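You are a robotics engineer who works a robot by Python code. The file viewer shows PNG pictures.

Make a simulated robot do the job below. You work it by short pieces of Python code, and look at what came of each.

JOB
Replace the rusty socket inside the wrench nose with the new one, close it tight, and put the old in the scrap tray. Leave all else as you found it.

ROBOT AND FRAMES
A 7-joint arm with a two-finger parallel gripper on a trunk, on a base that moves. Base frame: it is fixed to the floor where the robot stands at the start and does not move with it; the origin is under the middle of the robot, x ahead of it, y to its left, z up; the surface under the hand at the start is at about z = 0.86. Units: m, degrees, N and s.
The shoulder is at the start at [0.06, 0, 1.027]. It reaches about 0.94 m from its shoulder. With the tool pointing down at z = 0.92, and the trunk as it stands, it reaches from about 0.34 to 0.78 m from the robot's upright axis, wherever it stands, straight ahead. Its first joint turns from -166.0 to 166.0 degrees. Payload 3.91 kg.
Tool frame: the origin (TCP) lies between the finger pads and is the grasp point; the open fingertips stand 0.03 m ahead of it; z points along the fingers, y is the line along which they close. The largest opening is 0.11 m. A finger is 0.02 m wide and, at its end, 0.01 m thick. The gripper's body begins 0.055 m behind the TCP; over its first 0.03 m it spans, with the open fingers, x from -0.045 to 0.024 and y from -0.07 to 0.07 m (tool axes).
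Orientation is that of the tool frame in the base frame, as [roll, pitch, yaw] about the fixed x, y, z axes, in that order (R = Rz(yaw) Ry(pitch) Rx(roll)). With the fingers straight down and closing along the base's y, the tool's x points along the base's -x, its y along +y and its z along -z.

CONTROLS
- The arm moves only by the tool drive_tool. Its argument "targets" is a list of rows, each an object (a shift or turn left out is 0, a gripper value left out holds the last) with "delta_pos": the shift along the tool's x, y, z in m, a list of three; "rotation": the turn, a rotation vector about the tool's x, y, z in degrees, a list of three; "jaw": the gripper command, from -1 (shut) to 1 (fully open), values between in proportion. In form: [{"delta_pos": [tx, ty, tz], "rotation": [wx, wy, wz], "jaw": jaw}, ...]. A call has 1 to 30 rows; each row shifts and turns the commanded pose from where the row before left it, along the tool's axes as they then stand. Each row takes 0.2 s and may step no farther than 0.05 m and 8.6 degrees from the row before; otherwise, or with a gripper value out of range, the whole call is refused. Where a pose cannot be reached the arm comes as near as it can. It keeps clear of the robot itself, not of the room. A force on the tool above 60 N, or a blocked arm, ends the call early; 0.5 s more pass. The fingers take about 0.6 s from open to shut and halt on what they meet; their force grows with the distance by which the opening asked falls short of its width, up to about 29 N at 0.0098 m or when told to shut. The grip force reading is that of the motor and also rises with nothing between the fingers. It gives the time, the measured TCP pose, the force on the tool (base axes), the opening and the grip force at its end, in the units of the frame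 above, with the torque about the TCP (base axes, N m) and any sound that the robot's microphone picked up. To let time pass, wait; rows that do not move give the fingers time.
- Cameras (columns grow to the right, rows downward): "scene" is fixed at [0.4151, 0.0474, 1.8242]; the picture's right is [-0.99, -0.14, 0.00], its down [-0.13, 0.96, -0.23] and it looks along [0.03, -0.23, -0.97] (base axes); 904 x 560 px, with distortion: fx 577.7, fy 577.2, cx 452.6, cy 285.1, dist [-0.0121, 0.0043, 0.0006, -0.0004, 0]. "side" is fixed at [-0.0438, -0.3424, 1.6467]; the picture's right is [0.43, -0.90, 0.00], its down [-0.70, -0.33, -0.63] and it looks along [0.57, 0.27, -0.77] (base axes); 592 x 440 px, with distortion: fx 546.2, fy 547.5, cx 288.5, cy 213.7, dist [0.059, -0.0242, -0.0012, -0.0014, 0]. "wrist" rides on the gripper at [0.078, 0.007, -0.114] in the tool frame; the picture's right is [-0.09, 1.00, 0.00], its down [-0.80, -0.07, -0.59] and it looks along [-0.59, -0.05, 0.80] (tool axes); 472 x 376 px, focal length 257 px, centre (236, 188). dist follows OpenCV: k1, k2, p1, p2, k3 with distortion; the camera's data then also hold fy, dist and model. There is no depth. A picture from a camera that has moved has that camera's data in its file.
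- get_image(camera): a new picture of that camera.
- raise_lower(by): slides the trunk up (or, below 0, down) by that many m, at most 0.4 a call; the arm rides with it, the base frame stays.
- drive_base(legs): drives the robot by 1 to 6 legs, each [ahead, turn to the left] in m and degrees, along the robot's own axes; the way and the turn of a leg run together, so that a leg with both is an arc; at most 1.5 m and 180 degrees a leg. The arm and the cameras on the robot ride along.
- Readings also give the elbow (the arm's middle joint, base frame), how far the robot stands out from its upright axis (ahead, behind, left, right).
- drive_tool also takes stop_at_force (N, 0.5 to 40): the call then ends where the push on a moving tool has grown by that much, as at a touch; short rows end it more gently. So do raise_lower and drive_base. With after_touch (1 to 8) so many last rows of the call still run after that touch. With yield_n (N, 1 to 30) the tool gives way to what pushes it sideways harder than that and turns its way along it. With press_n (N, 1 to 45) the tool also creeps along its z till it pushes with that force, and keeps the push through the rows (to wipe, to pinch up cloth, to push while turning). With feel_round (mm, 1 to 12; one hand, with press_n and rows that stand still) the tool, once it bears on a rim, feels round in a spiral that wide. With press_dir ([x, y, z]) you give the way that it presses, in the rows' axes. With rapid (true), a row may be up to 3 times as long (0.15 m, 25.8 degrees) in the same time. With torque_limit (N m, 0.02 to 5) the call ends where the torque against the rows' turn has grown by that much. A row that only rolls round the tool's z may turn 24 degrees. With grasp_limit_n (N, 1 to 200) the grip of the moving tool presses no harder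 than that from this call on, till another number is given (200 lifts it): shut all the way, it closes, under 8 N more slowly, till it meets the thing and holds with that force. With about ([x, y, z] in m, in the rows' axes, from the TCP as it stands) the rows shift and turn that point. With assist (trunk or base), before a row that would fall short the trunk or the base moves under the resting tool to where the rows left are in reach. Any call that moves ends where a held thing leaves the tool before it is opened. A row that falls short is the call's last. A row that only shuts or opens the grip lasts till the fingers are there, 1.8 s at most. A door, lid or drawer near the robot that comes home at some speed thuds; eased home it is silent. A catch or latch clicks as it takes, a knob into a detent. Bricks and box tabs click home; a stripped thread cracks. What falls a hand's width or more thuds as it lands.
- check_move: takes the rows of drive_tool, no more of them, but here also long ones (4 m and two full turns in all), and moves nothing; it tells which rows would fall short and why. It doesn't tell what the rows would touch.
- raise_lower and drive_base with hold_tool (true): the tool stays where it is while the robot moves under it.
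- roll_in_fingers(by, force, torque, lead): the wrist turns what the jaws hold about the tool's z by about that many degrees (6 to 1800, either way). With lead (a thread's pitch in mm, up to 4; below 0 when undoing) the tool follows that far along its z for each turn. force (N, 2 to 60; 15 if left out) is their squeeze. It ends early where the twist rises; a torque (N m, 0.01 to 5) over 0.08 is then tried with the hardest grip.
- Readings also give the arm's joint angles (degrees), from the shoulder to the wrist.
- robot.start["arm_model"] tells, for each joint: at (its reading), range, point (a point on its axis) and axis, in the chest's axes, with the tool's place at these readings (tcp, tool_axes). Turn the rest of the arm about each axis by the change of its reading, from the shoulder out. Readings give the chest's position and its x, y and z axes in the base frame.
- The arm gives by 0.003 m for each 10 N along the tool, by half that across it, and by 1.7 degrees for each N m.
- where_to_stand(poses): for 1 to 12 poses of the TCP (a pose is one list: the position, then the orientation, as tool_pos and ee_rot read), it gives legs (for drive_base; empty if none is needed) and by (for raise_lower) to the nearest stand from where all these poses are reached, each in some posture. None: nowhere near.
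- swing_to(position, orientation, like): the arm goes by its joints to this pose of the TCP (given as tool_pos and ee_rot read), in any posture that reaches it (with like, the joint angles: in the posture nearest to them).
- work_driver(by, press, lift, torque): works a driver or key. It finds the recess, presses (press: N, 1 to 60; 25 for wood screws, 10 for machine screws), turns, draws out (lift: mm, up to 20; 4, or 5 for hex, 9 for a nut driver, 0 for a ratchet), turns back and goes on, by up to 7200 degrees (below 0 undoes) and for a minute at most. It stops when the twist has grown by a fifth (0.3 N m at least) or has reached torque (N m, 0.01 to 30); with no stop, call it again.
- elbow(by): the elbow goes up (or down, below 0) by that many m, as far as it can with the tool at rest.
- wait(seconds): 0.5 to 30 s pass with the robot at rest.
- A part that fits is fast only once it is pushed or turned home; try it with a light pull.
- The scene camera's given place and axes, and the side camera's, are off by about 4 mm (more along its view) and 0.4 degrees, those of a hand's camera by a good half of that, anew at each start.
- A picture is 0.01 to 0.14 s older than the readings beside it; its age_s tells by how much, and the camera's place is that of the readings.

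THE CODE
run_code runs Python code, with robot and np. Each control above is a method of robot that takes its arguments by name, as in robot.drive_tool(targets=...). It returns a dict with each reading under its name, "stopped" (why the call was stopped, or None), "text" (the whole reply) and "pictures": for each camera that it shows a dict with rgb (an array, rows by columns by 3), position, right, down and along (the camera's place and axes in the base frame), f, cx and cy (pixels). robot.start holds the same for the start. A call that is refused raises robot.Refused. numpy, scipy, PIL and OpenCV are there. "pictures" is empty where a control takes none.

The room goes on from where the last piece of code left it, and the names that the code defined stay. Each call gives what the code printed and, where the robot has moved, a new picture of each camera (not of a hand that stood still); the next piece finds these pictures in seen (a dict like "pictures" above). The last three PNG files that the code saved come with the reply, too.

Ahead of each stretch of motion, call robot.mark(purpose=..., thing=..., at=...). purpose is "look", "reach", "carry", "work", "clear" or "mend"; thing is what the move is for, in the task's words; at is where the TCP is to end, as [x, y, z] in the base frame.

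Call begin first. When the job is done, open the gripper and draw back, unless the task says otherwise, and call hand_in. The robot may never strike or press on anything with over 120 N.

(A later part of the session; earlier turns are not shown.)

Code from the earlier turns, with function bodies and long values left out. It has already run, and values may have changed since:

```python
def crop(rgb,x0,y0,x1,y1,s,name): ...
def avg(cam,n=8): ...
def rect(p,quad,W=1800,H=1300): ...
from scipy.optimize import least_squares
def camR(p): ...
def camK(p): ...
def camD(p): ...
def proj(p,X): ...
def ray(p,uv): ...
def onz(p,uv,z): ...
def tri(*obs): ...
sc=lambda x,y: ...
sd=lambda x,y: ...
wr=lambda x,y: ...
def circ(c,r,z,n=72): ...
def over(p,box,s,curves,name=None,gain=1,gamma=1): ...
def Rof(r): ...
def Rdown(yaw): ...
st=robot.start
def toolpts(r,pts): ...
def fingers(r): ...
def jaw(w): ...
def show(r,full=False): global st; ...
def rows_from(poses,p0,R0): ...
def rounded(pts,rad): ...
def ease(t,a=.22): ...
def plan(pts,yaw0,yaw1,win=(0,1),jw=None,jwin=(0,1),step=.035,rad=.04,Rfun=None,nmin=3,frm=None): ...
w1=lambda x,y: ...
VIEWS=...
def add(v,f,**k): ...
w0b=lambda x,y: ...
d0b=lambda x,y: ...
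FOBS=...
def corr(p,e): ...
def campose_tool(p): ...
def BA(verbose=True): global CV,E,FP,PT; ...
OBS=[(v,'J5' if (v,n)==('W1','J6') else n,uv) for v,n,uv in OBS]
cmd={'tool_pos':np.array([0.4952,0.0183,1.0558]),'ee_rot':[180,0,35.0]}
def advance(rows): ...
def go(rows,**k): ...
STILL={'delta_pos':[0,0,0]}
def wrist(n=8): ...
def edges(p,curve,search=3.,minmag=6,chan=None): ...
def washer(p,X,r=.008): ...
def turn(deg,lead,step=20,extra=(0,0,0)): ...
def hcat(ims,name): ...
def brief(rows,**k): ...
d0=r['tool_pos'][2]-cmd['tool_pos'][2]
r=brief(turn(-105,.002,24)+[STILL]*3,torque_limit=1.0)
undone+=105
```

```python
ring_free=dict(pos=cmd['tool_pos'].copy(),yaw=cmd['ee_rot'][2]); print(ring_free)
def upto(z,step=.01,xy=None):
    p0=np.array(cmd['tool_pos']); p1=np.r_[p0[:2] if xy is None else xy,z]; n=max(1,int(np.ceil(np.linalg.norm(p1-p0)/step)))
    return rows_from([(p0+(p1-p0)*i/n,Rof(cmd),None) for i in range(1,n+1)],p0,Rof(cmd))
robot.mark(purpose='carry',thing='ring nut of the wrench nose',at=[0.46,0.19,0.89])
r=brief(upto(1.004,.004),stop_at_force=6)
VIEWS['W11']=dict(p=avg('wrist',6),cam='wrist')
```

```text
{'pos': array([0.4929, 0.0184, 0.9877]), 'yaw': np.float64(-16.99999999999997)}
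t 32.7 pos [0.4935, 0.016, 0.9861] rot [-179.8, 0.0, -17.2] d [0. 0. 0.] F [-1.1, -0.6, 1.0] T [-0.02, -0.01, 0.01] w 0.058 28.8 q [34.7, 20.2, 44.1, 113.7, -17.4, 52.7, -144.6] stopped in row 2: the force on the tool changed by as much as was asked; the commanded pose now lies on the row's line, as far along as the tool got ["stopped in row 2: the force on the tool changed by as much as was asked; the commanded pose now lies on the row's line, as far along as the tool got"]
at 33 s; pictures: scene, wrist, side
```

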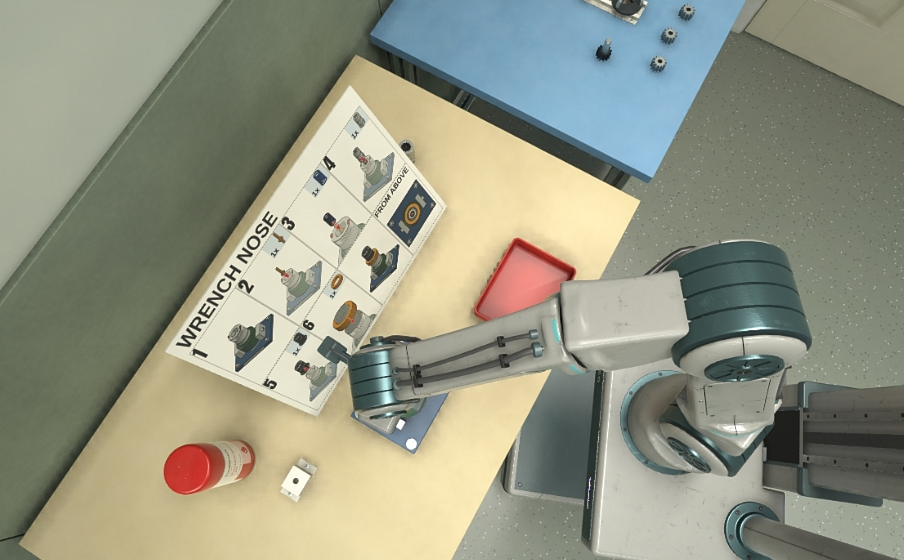

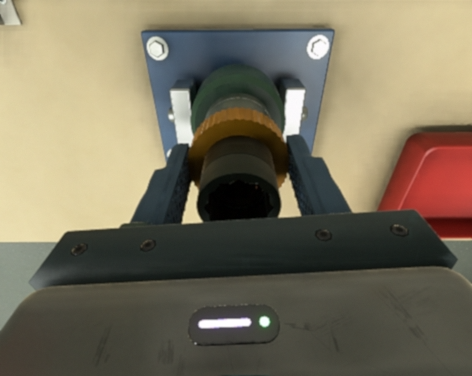

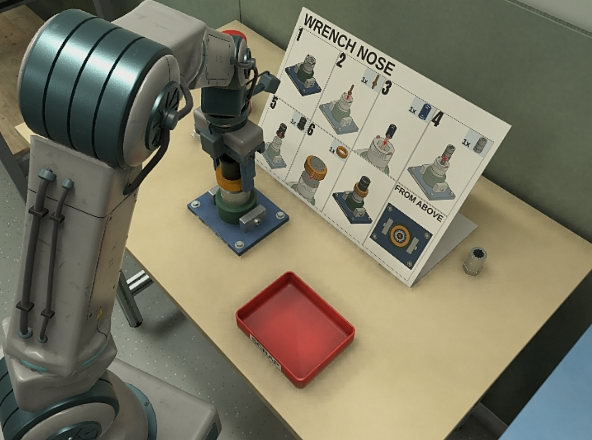

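```python
cmd['tool_pos']=np.array([0.4929,0.0184,0.9866]); cmd['ee_rot']=[180,0,-17.]
OBS=[o for o in OBS if not (o[1][0]=='B' and o[0] in('S','W1'))]
def auto_washers(v):
    pp=CV[v] if v in CV else corr(VIEWS[v]['p'],E['wrist']); out=[]
    for b in ('B1','B2','B3','B4'):
        uv=proj(pp,PT[b])[0]
        if v!='S' and (uv[1]<4 or uv[1]>136): continue
        o=washer(pp,PT[b],.0084)
        if o and abs(o[1]-.0084)<.0005 and o[2]<.2 and np.linalg.norm(o[0]-PT[b])<.004: out.append((v,b,proj(pp,o[0])[0]))
    return out
for v in VIEWS:
    if v in('D','W0'): continue
    o=auto_washers(v); OBS+=o; print(v,[x[1] for x in o],end='; ')
import inspect
def BA2():
    global E,PT,CV,FP,TP
    names=sorted({o[1] for o in OBS}); wv=[v for v in VIEWS if VIEWS[v]['cam']=='wrist']
    X0=np.array([PT[n] if n in PT else tri(*[(VIEWS[v]['p'],uv) for v,m,uv in OBS if m==n])[0] for n in names])
    byv={v:([n for a,n,uv in OBS if a==v],np.array([uv for a,n,uv in OBS if a==v])) for v in VIEWS}
    def unpack(x):
        E={'scene':x[0:6],'side':x[6:12],'wrist':x[12:18]}; fp=x[18:22]
        dv=dict(zip(wv,x[22:22+6*len(wv)].reshape(-1,6))); PT=dict(zip(names,x[22+6*len(wv):].reshape(-1,3)))
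        N={v:corr(VIEWS[v]['p'],dv[v]) for v in dv}
        CV={v:corr(N[v] if v in dv else d['p'],E[d['cam']]) for v,d in VIEWS.items()}
        return E,fp,dv,PT,CV,{v:campose_tool(N[v]) for v in N}
    def res(x):
        E,fp,dv,PT,CV,TP=unpack(x); R=[]
        for v,(ns,uv) in byv.items():
            if len(ns): R+=list(((proj(CV[v],[PT[n] for n in ns])-uv)/np.array([[.15 if n[0]=='B' and v not in('D','W0') else .35] for n in ns])).ravel())
        for v,s,xs,w,uv in FOBS:
            tp,tR=TP[v if v in dv else 'W0']
            R+=list((proj(CV[v],tp+tR.apply([fp[3]+xs*fp[0],s*(w/2+fp[1]),fp[2]]))[0]-uv)/.5)
        for c,(a,b) in {'scene':(.003,.3),'side':(.003,.3),'wrist':(.0018,.18)}.items(): R+=list(E[c][:3]/a)+list(E[c][3:]/np.radians(b))
        R+=list((fp-[.01,0,.029,0])/[.001,.001,.002,.0003])
        m=(PT['B1']+PT['B2']+PT['B3']+PT['B4'])/4
        for v in dv:
            R+=list(dv[v][:3]/.0008)+list(dv[v][3:]/np.radians(.05))
            if v in GRIPPED: R.append(TP[v][1].inv().apply(np.r_[m[:2],.96]-TP[v][0])[1]/.00015)
        R+=list((PT['top']-m)[:2]/.0003)+[(PT[b][2]-m[2])/.0001 for b in ('B1','B2','B3','B4')]
        return np.array(R)
    s=least_squares(res,np.r_[E['scene'],E['side'],E['wrist'],FP,np.zeros(6*len(wv)),X0.ravel()],x_scale=.001,loss='soft_l1',max_nfev=25)
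    E,FP,dv,PT,CV,TP=unpack(s.x)
    print('rms',np.sqrt(np.mean(s.fun**2)),'max',np.abs(s.fun).max())
    for c in E: print(c,E[c][:3]*1000,np.degrees(E[c][3:]))
    m=(PT['B1']+PT['B2']+PT['B3']+PT['B4'])/4
    print('finger',FP,'centre',m,'top',PT['top'])
    for v in wv: print(v,TP[v][0],np.round(TP[v][1].as_euler('xyz',degrees=True),2),'axis in tool mm',np.round(TP[v][1].inv().apply(np.r_[m[:2],.96]-TP[v][0])[:2]*1e3,2))
GRIPPED=['W%d'%i for i in range(2,12)]
BA2()
```

```text
S ['B1', 'B2', 'B3', 'B4']; W1 ['B1', 'B3']; W2 ['B1', 'B3']; W3 ['B2', 'B4']; W4 ['B1', 'B3']; W5 ['B2', 'B3', 'B4']; W6 ['B1']; W7 ['B1', 'B4']; W8 ['B2', 'B3', 'B4']; W9 ['B1', 'B2']; W10 ['B1', 'B4']; W11 ['B1', 'B4']; rms 0.5953781393504892 max 2.747858340451621
scene [-0.4296  1.0803 -1.2024] [ 0.0637 -0.1394  0.31  ]
side [-0.9102  1.1295  3.6507] [ 0.0526  0.1308 -0.0841]
wrist [-2.3753 -0.1255 -1.1906] [-0.1488 -0.0978  0.0365]
finger [0.0095 0.0011 0.0292 0.0002] centre [0.4929 0.0185 0.8741] top [0.493  0.0185 1.0074]
W0 [0.3741 0.0589 1.2003] [179.97   0.01 179.89] axis in tool mm [-118.81  -40.3 ]
W1 [0.4952 0.0181 1.0565] [179.99  -0.    35.02] axis in tool mm [-1.73 -1.64]
W2 [0.4926 0.0182 0.9812] [-179.96   -0.02   35.18] axis in tool mm [ 0.32 -0.06]
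W3 [0.4931 0.0181 0.9816] [-180.      0.05  125.05] axis in tool mm [0.4  0.04]
W4 [0.4925 0.0184 0.9829] [-179.95   -0.12    5.35] axis in tool mm [0.29 0.03]
W5 [0.4937 0.018  0.9828] [-179.72   -0.19  139.91] axis in tool mm [ 0.85 -0.03]
W6 [0.4934 0.0192 0.9839] [-179.95   -0.13 -124.81] axis in tool mm [0.81 0.02]
W7 [0.4923 0.0187 0.9837] [-179.88   -0.02  -29.88] axis in tool mm [ 0.6  -0.02]
W8 [0.4931 0.0184 0.985 ] [-179.78   -0.07  143.09] axis in tool mm [ 0.11 -0.01]
W9 [0.4931 0.0186 0.9856] [-179.89   -0.05 -121.97] axis in tool mm [0.22 0.14]
W10 [0.4927 0.0185 0.9859] [-179.83   -0.04  -17.05] axis in tool mm [0.16 0.07]
W11 [0.4927 0.0185 0.986 ] [-179.86   -0.03  -17.15] axis in tool mm [0.14 0.06]
at 33 s; pictures: none, as the robot has not moved
```

```python
C=np.array([0.4929,0.0185])
robot.mark(purpose='work',thing='ring nut of the wrench nose',at=[0.4929,0.0185,0.989])
r=brief([{'jaw':jaw(.07)}]+turn(298,0,23.5)+[{'jaw':-1}]+[STILL]*2)
r=brief(turn(-95,.002,24,extra=(0,0,.001))+turn(-95,.002,24,extra=(0,0,.0006))+[STILL]*3,torque_limit=1.0); undone+=190; print(undone)
def locate(n=5,p=None,quiet=False):
    """true TCP from the washers, orientation from the readings"""
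    p=p or avg('wrist',n); w=corr(p,E['wrist']); ob=[]
    for b in ('B1','B2','B3','B4'):
        uv=proj(w,PT[b])[0]
        if uv[1]<4 or uv[1]>205: continue
        o=washer(w,PT[b],.0084)
        if o and abs(o[1]-.0084)<.0005 and o[2]<.2 and np.linalg.norm(o[0]-PT[b])<.005: ob.append((b,proj(w,o[0])[0]))
    def f(d):
        q=dict(w); q['position']=w['position']+d
        return np.r_[np.ravel([proj(q,PT[b])[0]-uv for b,uv in ob])/.15,d/.001]
    s=least_squares(f,np.zeros(3),x_scale=.001,loss='soft_l1'); w['position']=w['position']+s.x
    tp,tR=campose_tool(p); w['tp']=tp+s.x; w['tR']=tR
    if not quiet: print('seen TCP',w['tp'],np.round(tR.as_euler('xyz',degrees=True),2),'minus cmd mm',np.round((w['tp']-cmd['tool_pos'])*1e3,2),[b for b,_ in ob],'res',np.round(np.abs(s.fun).max(),1))
    return w
w=locate()
```

```text
t 37.6 pos [0.4931, 0.0158, 0.9858] rot [-179.6, 0.0, 45.1] d [ 0.2 -2.6 -0.8] F [-0.34, 0.46, 0.49] T [-0.04, 0.02, -0.02] w 0.0584 28.6 q [-11.7, 15.8, -11.1, 113.5, 4.1, 51.2, 133.4]  []
t 39.9 pos [0.4932, 0.0176, 0.9893] rot [-179.7, -0.1, -124.5] d [ 0.3 -0.8  0. ] F [0.02, 1.26, -0.15] T [-0.01, -0.01, -0.02] w 0.0584 29.2 q [16.4, 16.1, 21.8, 113.6, -7.7, 51.4, -45.9]  []
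1100
seen TCP [0.4936 0.0188 0.988 ] [-179.77   -0.09 -124.79] minus cmd mm [ 0.66  0.4  -1.3 ] ['B1', 'B2'] res 1.3
at 40 s; pictures: scene, wrist, side
```

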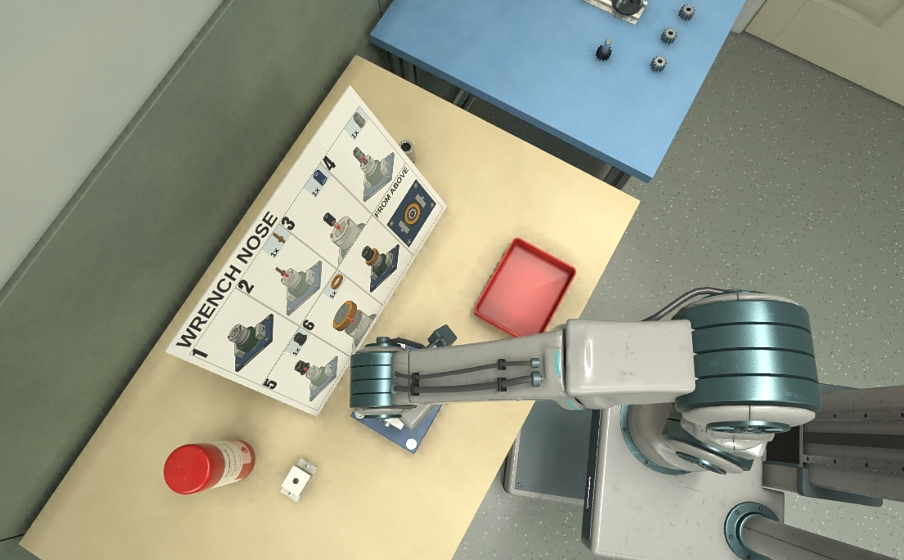

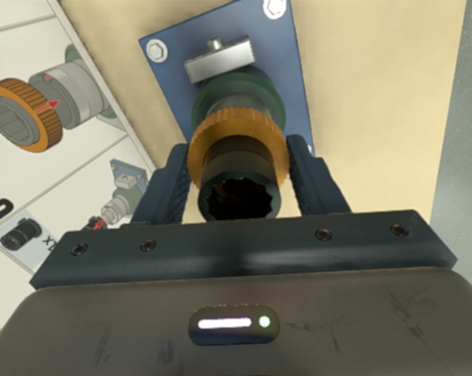

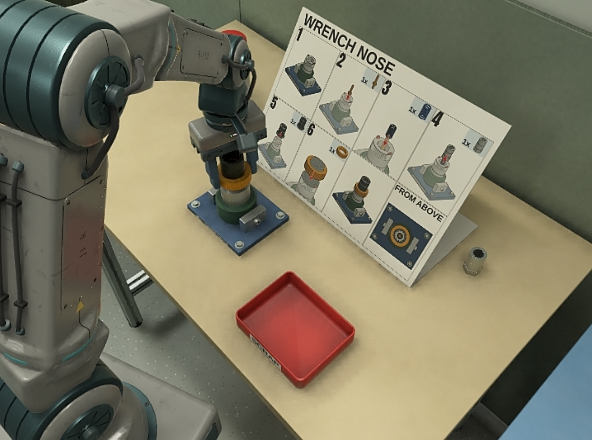

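```python
ring_free=dict(pos=w['tp'].copy(),yaw=235.); WR=w
robot.mark(purpose='carry',thing='ring nut of the wrench nose',at=[0.46,0.19,0.89])
r=brief(upto(1.005,.004),stop_at_force=5)
w=locate()
if not r['stopped']:
    r=brief(upto(1.06,.012)); w=locate(8); WR2=w
    over(w,(150,40,330,200),7,[],'a.png',gamma=.7)
    d=avg('side',4); over(d,(195,120,275,235),10,[],'b.png',gamma=.7)
```

```text
t 41.1 pos [0.4931, 0.0176, 1.0037] rot [-179.7, 0.0, -124.8] d [ 0.2 -0.8 -1.3] F [0.0, -0.5, 0.0] T [-0.01, 0.01, 0.02] w 0.0584 29.4 q [16.6, 14.9, 22.0, 112.3, -7.0, 53.8, -46.4]  []
seen TCP [0.4941 0.0187 1.0037] [-179.77    0.02 -124.89] minus cmd mm [ 1.25  0.32 -1.32] ['B1'] res 1.4
t 42.5 pos [0.4943, 0.0179, 1.0596] rot [-179.8, 0.0, -124.8] d [ 1.4 -0.5 -0.4] F [-0.1, 0.2, 0.4] T [0.01, 0.01, 0.03] w 0.0584 28.6 q [17.2, 11.0, 22.3, 107.4, -4.8, 62.3, -48.3]  []
seen TCP [0.4933 0.0195 1.059 ] [-179.74   -0.05 -124.8 ] minus cmd mm [ 0.45  1.06 -0.95] ['B1', 'B3'] res 0.6
at 43 s; pictures: scene, wrist, side, a.png, b.png
```

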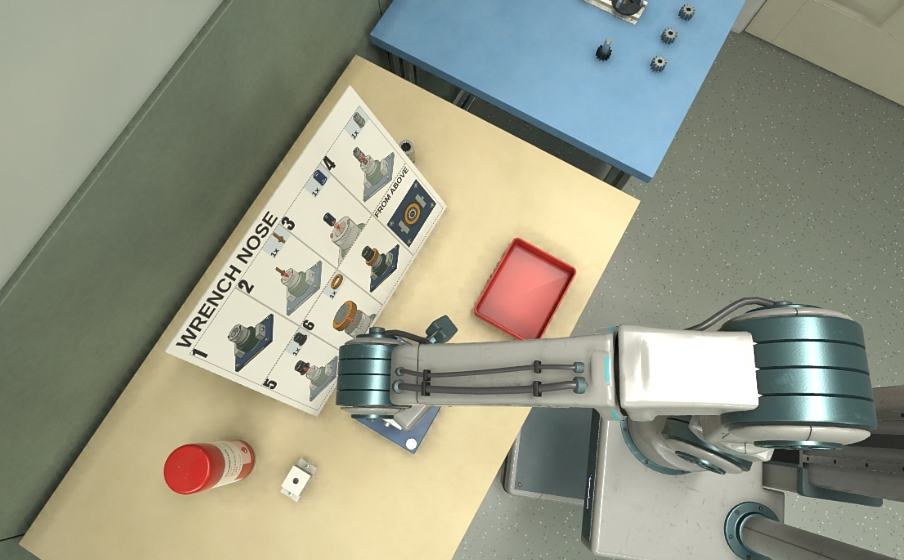

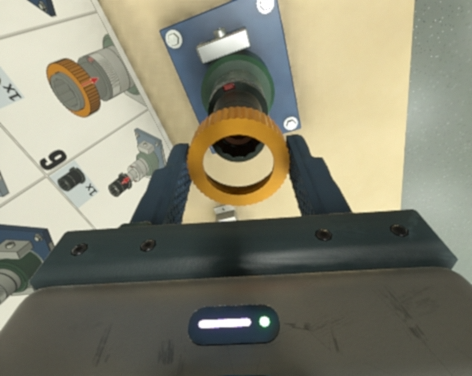

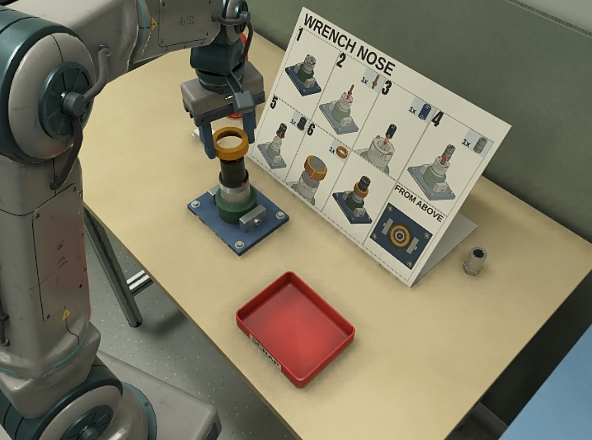

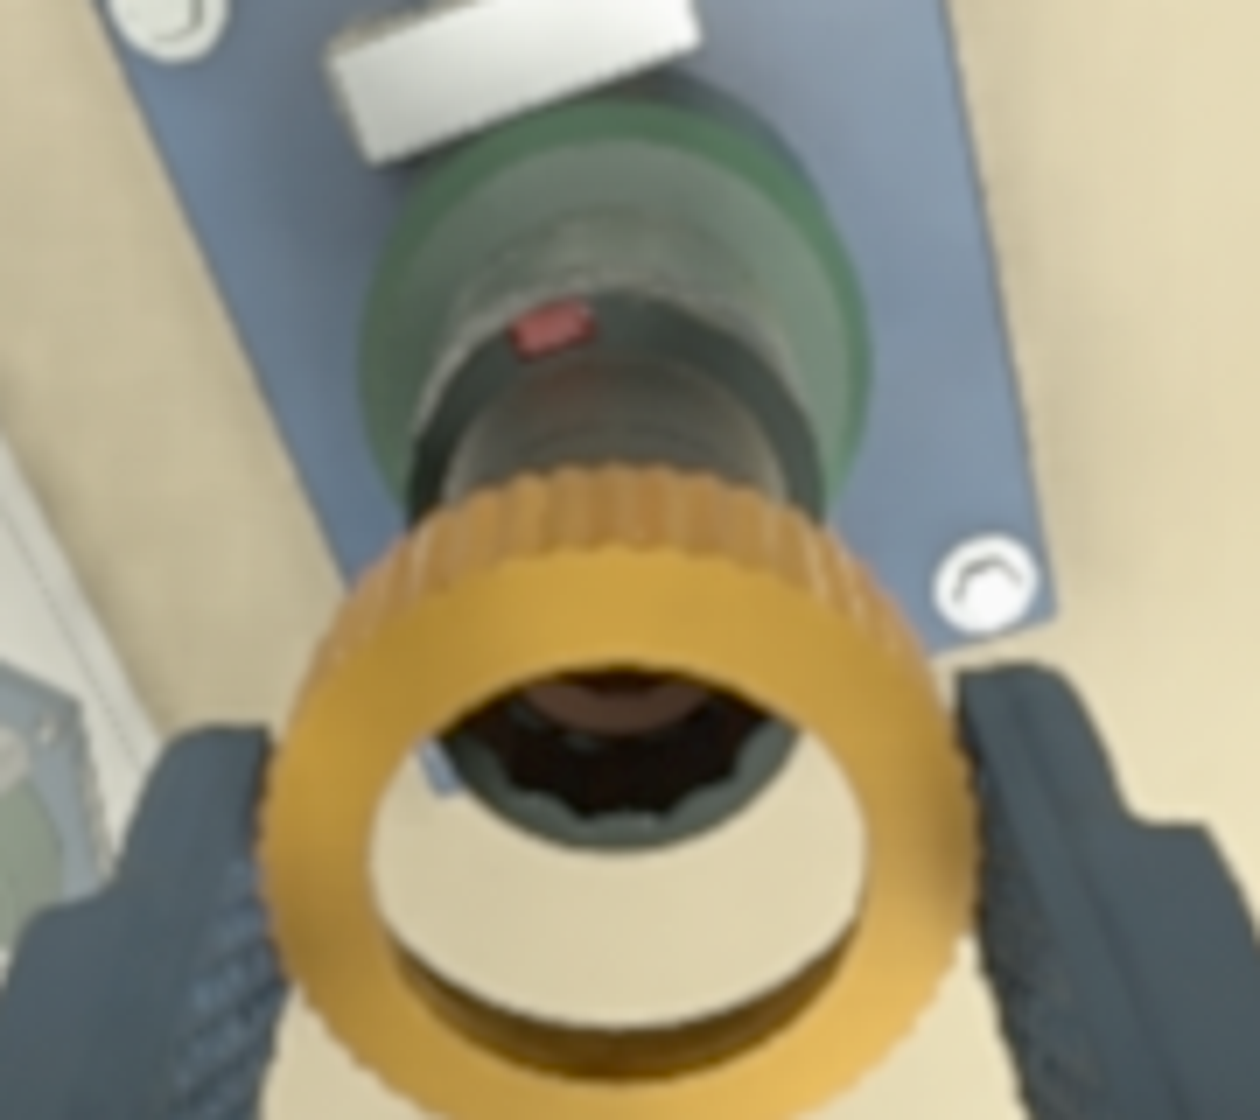

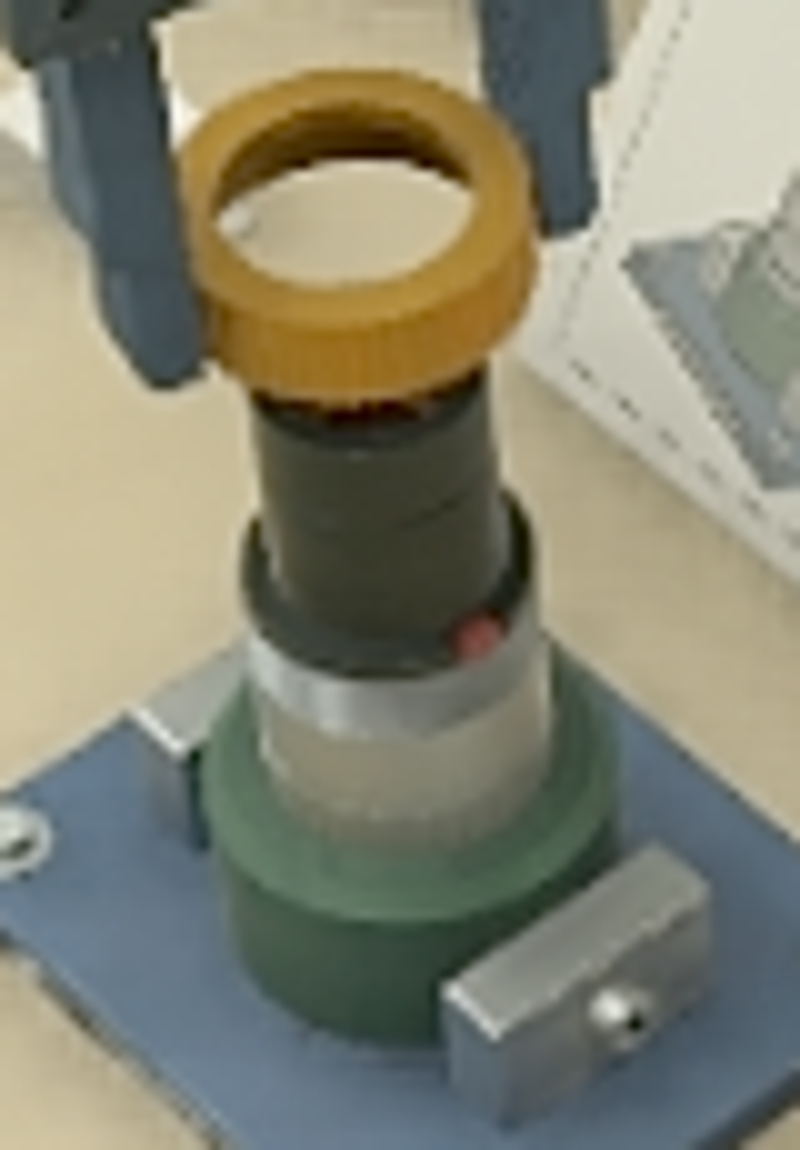

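```python
def sync(w):
    cmd['tool_pos']=w['tp'].copy(); cmd['ee_rot']=list(w['tR'].as_euler('xyz',degrees=True))
sync(w)
def touch(z,f=3,step=.003,**k):
    xy=cmd['tool_pos'][:2].copy(); rot=list(cmd['ee_rot'])
    r=brief(upto(z,step),stop_at_force=f,**k)
    if r['stopped']: cmd['tool_pos']=np.r_[xy,r['tool_pos'][2]]; cmd['ee_rot']=rot
    return r
RP=np.array([0.45,0.19])
robot.mark(purpose='carry',thing='ring nut of the wrench nose',at=[0.45,0.19,0.891])
r=brief(plan([[*RP,1.059],[*RP,.902]],235.2,235,rad=.08,frm=cmd))
r=touch(.884,3)
```

```text
t 45.4 pos [0.4495, 0.1883, 0.9038] rot [179.5, 0.2, -124.9] d [-0.5 -1.7  1.8] F [0.0, 0.7, -0.5] T [0.04, 0.02, 0.0] w 0.0584 29.7 q [-3.4, 25.9, 26.6, 118.0, -17.0, 39.9, -14.3]  []
t 47.3 pos [0.4492, 0.1902, 0.8903] rot [179.6, 0.1, -124.8] d [0. 0. 0.] F [-0.5, -0.8, 0.6] T [-0.03, -0.04, 0.01] w 0.0584 28.9 q [-4.4, 27.3, 25.7, 118.5, -18.1, 38.1, -13.3] stopped in row 7: the force on the tool changed by as much as was asked; the commanded pose now lies on the row's line, as far along as the tool got ["stopped in row 7: the force on the tool changed by as much as was asked; the commanded pose now lies on the row's line, as far along as the tool got"]
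at 47 s; pictures: scene, wrist, side
```

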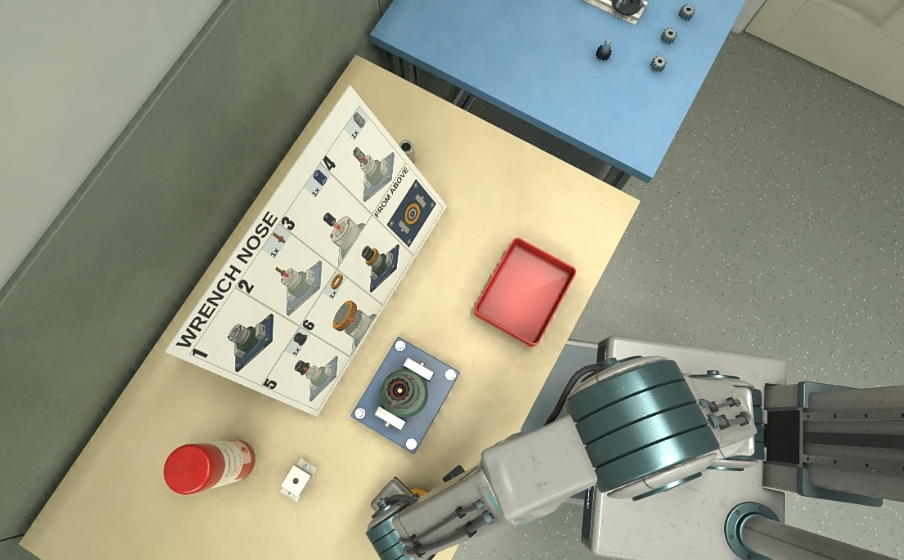

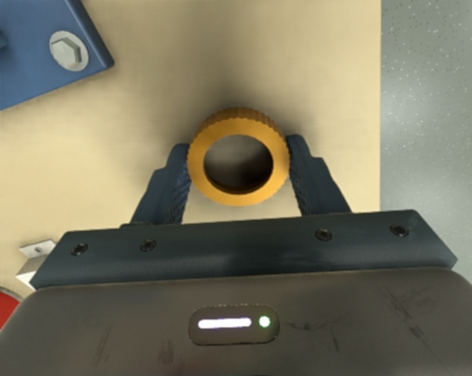

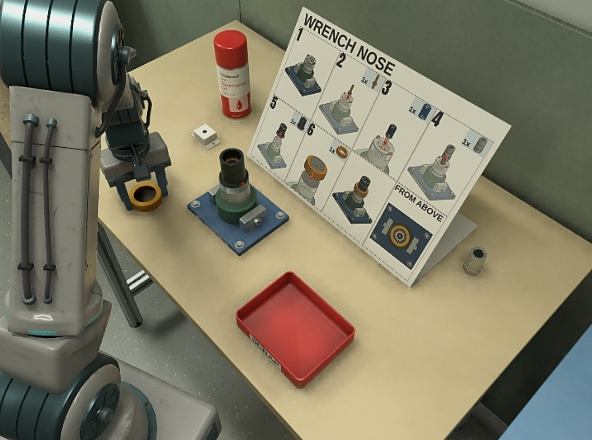

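```python
S1=avg('scene',6); D1=avg('side',6); WRP=avg('wrist',6); ring_park=dict(st)
robot.mark(purpose='clear',thing='ring nut of the wrench nose',at=[0.45,0.19,0.93])
r=brief([{'jaw':jaw(.076)}])
WRP2=avg('wrist',6)
robot.mark(purpose='reach',thing='outer sleeve of the wrench nose',at=[*C,1.005])
r=brief(plan([[*RP,1.075],[*C,1.075],[*C,1.045]],235,248.4,rad=.06,frm=cmd,step=.04,jw=(.076,.064),jwin=(.3,1)))
w=locate(); WS0=w
over(corr(S1,E['scene']),(365,355,440,430),12,[],'a.png',gamma=.7)
```

```text
t 47.9 pos [0.4494, 0.1904, 0.8903] rot [179.7, 0.0, -125.1] d [-0.6  0.4  0. ] F [0.11, -0.06, 0.43] T [0.01, -0.03, 0.01] w 0.0762 0.4 q [-4.6, 27.3, 25.5, 118.5, -18.2, 38.0, -12.7]  []
t 50.6 pos [0.4903, 0.0151, 1.0444] rot [179.7, 0.3, -111.7] d [-2.6 -3.4 -0.6] F [-0.1, 0.4, 0.3] T [-0.01, -0.03, 0.0] w 0.065 0.0 q [19.0, 11.8, 23.7, 109.2, -5.1, 60.2, -61.6]  []
seen TCP [0.4905 0.0162 1.0442] [ 179.71    0.12 -111.78] minus cmd mm [-2.42 -2.33 -0.81] ['B1', 'B2', 'B3', 'B4'] res 2.0
at 51 s; pictures: scene, wrist, side, a.png
```

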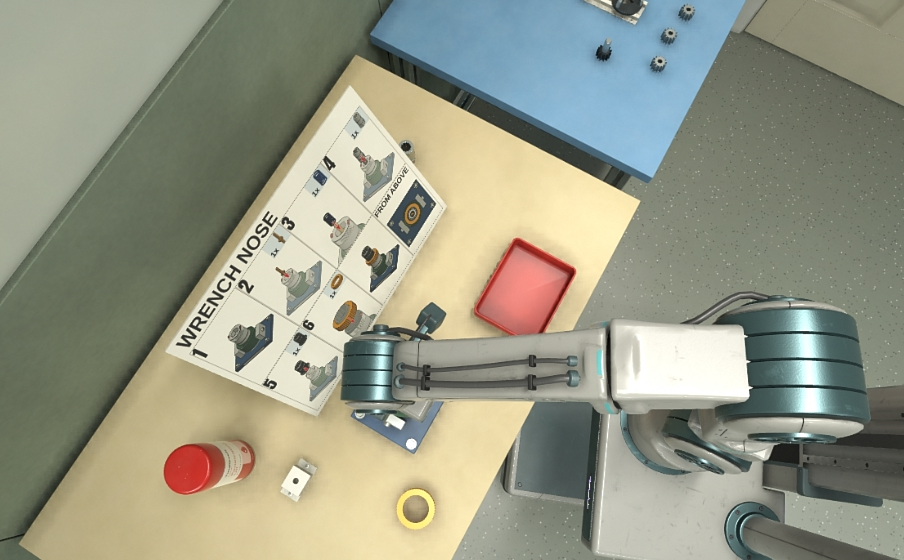

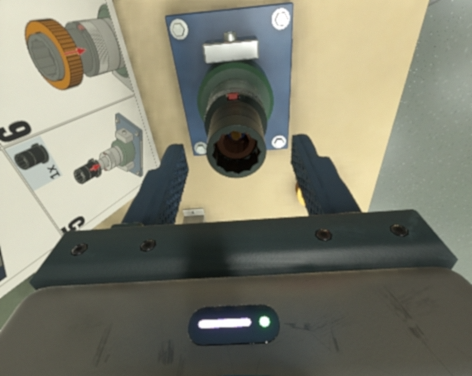

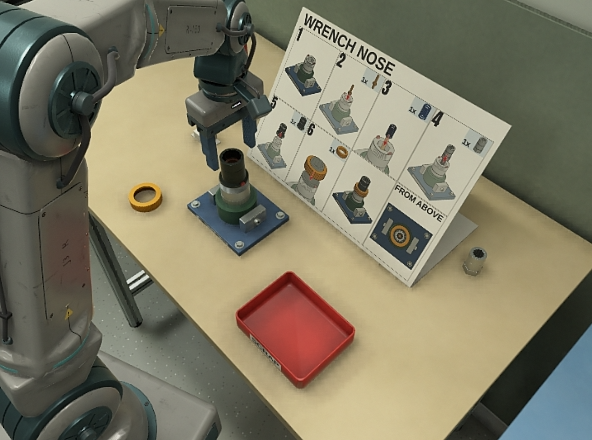

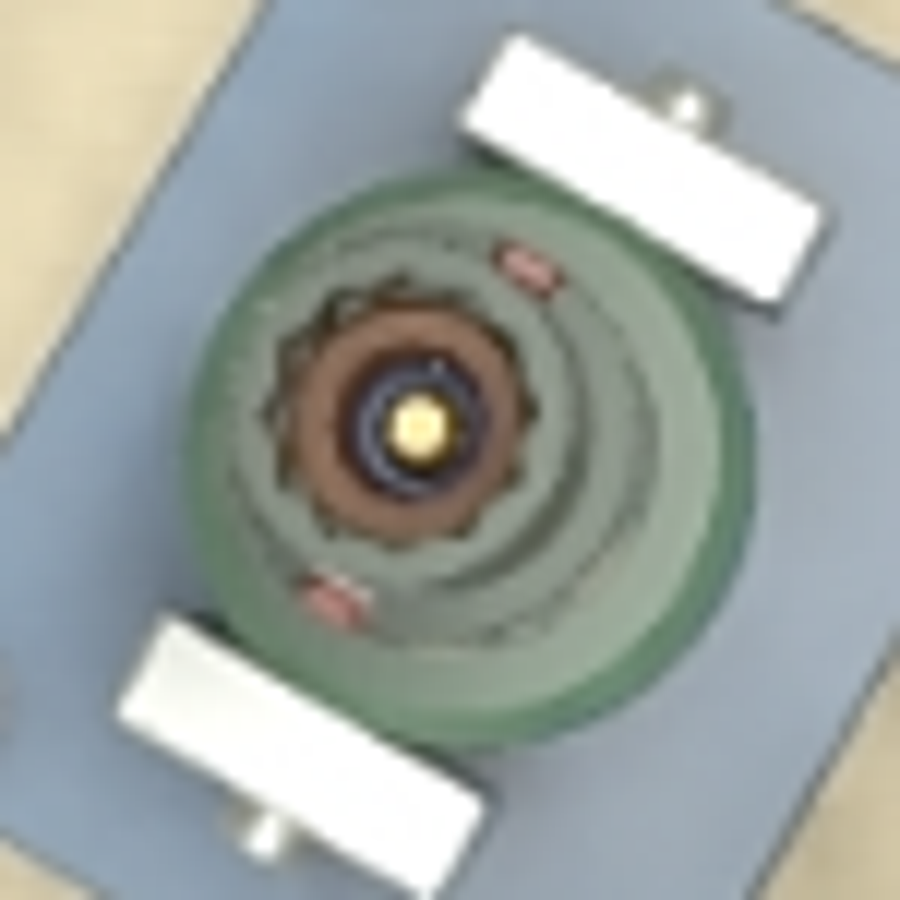

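```python
sync(w)
r=brief(plan([[*C,1.03],[*C,1.005]],248.3,248.4,rad=.01,frm=cmd,step=.018))
w=locate(); WS1=w
err=w['tR'].inv().apply(np.r_[C,.98]-w['tp'])[:2]; print('axis in tool',err*1e3)
if np.abs(err).max()<.0008:
    r=brief([{'jaw':-1}]+[STILL]*3); w=locate(); WS2=w
over(w,(170,80,310,230),7,[],'a.png',gamma=.6)
```

```text
t 51.7 pos [0.4943, 0.0177, 1.0063] rot [179.8, 0.3, -111.7] d [ 1.4 -0.8  1.3] F [-0.7, 0.3, 1.1] T [-0.01, 0.0, 0.0] w 0.065 0.0 q [17.9, 15.1, 23.3, 111.9, -6.9, 54.4, -59.6]  []
seen TCP [0.4938 0.0192 1.0063] [ 179.78    0.07 -111.66] minus cmd mm [0.93 0.72 1.35] ['B1', 'B2', 'B3', 'B4'] res 2.2
axis in tool [1.0386 0.5016]
at 52 s; pictures: scene, wrist, side, a.png
```

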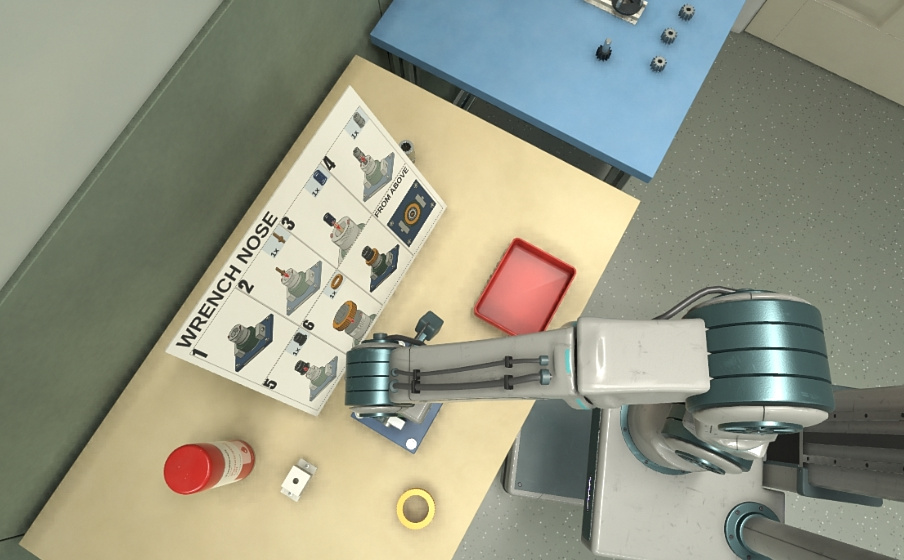

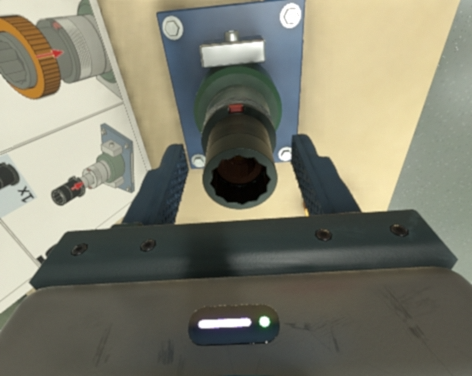

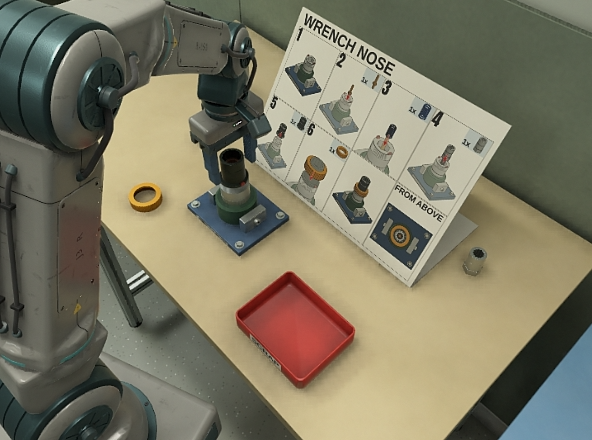

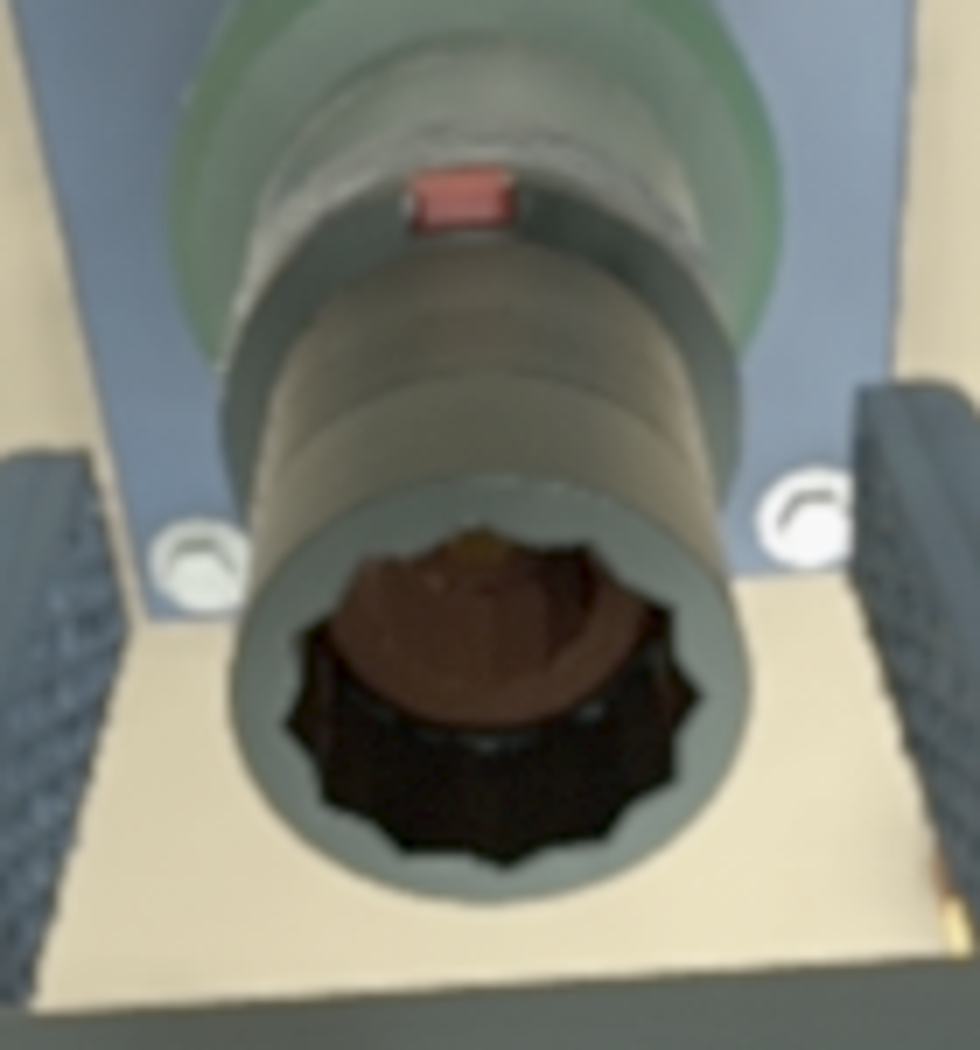

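```python
r=brief([{'delta_pos':[.0007,.0004,0],'jaw':jaw(.05)},{'jaw':-1}]+[STILL]*2); w=locate(); WS2=w; sync(w)
SP=np.array([0.535,0.235])
robot.mark(purpose='carry',thing='outer sleeve of the wrench nose',at=[*SP,0.904])
r=brief(upto(1.018,.004),stop_at_force=8)
w=locate(); WS3=w
if not r['stopped']:
    r=brief(upto(1.062,.011)); w=locate(8); WS4=w
hcat([over(x,(170,70,310,230),5,[],gamma=.6) for x in (WS2,WS3,w)],'a.png')
d=avg('side',4); over(d,(195,120,275,235),10,[],'b.png',gamma=.7)
```

```text
t 53.1 pos [0.4932, 0.0177, 1.0054] rot [-180.0, -0.4, -111.6] d [ 0.9 -0.3  0.4] F [-0.21, -0.47, 0.48] T [0.0, 0.01, 0.01] w 0.0397 29.1 q [17.5, 15.1, 23.2, 112.1, -7.5, 54.3, -59.0]  []
seen TCP [0.4933 0.0191 1.0052] [-179.97   -0.36 -111.74] minus cmd mm [1.07 1.11 0.17] ['B1', 'B2'] res 0.6
t 54.3 pos [0.4928, 0.0196, 1.017] rot [-180.0, -0.4, -111.6] d [-0.5  0.5 -1. ] F [-0.4, -0.9, -2.4] T [0.02, -0.02, 0.0] w 0.0397 29.3 q [17.6, 14.1, 23.4, 111.2, -7.0, 56.1, -59.4]  []
seen TCP [0.4932 0.0202 1.0169] [ 179.99   -0.25 -111.76] minus cmd mm [-0.16  1.14 -1.08] ['B1', 'B2'] res 1.2
t 55.6 pos [0.4947, 0.0193, 1.0631] rot [-180.0, -0.4, -111.6] d [1.4 0.2 1.1] F [-0.5, 0.4, -3.2] T [-0.01, 0.0, -0.03] w 0.0397 28.5 q [18.0, 11.4, 23.6, 106.4, -5.3, 63.3, -60.9]  []
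seen TCP [0.4958 0.0201 1.0627] [ 179.97   -0.28 -111.75] minus cmd mm [2.51 1.03 0.75] ['B1', 'B2', 'B3'] res 1.2
at 56 s; pictures: scene, wrist, side, b.png
```

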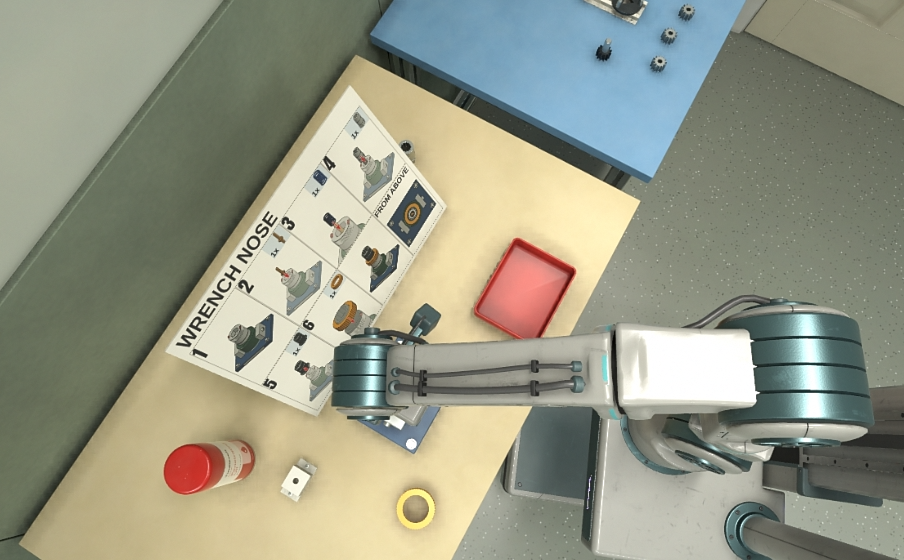

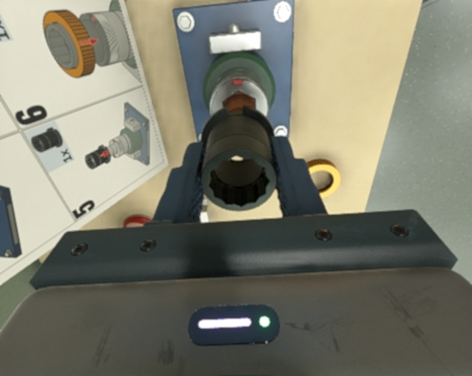

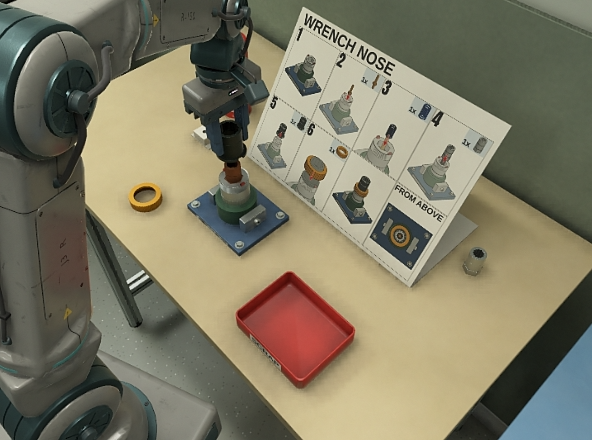

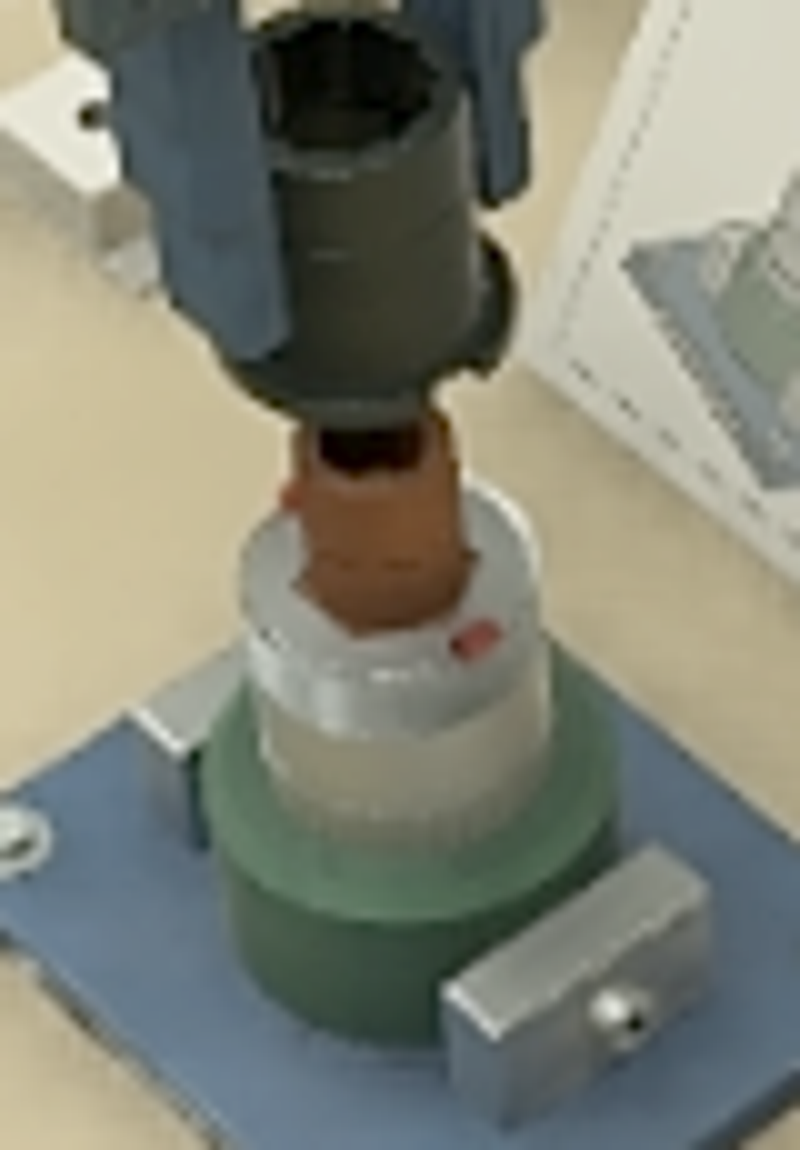

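```python
cmd['tool_pos']=w['tp'].copy(); cmd['ee_rot']=[180,-.15,248.3]
r=brief(plan([[*SP,1.062],[*SP,.914]],248.3,248.4,rad=.08,frm=cmd))
r=touch(.896,4)
WSP=avg('wrist',6); sleeve_park=dict(st)
S2=avg('scene',6); D2=avg('side',6)
def hexa(c,R,z,a0):
    a=np.radians(a0+60*np.arange(7)); return np.c_[c[0]+R*np.cos(a),c[1]+R*np.sin(a),np.full(7,z)]
cur=[hexa(C,.0162,.961,248.4),circ(C,.025,.961),circ(C,.013,.992)]
over(corr(S2,E['scene']),(375,365,430,420),16,cur,'a.png',gamma=.8)
over(corr(D2,E['side']),(210,150,260,205),16,cur,'b.png',gamma=.8)
```

```text
t 58.7 pos [0.5332, 0.2326, 0.9119] rot [-179.9, 0.1, -111.6] d [-1.8 -2.4 -2.1] F [0.6, -0.5, -3.0] T [-0.01, 0.01, 0.02] w 0.0397 28.9 q [-7.4, 35.9, 25.9, 98.3, -19.5, 50.1, -26.8]  []
t 60.2 pos [0.533, 0.233, 0.9069] rot [-179.9, 0.1, -111.6] d [0. 0. 0.] F [0.1, 0.2, -2.1] T [0.0, -0.01, -0.01] w 0.0397 28.8 q [-7.6, 36.5, 25.6, 98.7, -19.7, 49.2, -26.6] stopped in row 5: the force on the tool changed by as much as was asked; the commanded pose now lies on the row's line, as far along as the tool got ["stopped in row 5: the force on the tool changed by as much as was asked; the commanded pose now lies on the row's line, as far along as the tool got"]
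at 60 s; pictures: scene, wrist, side, a.png, b.png
```

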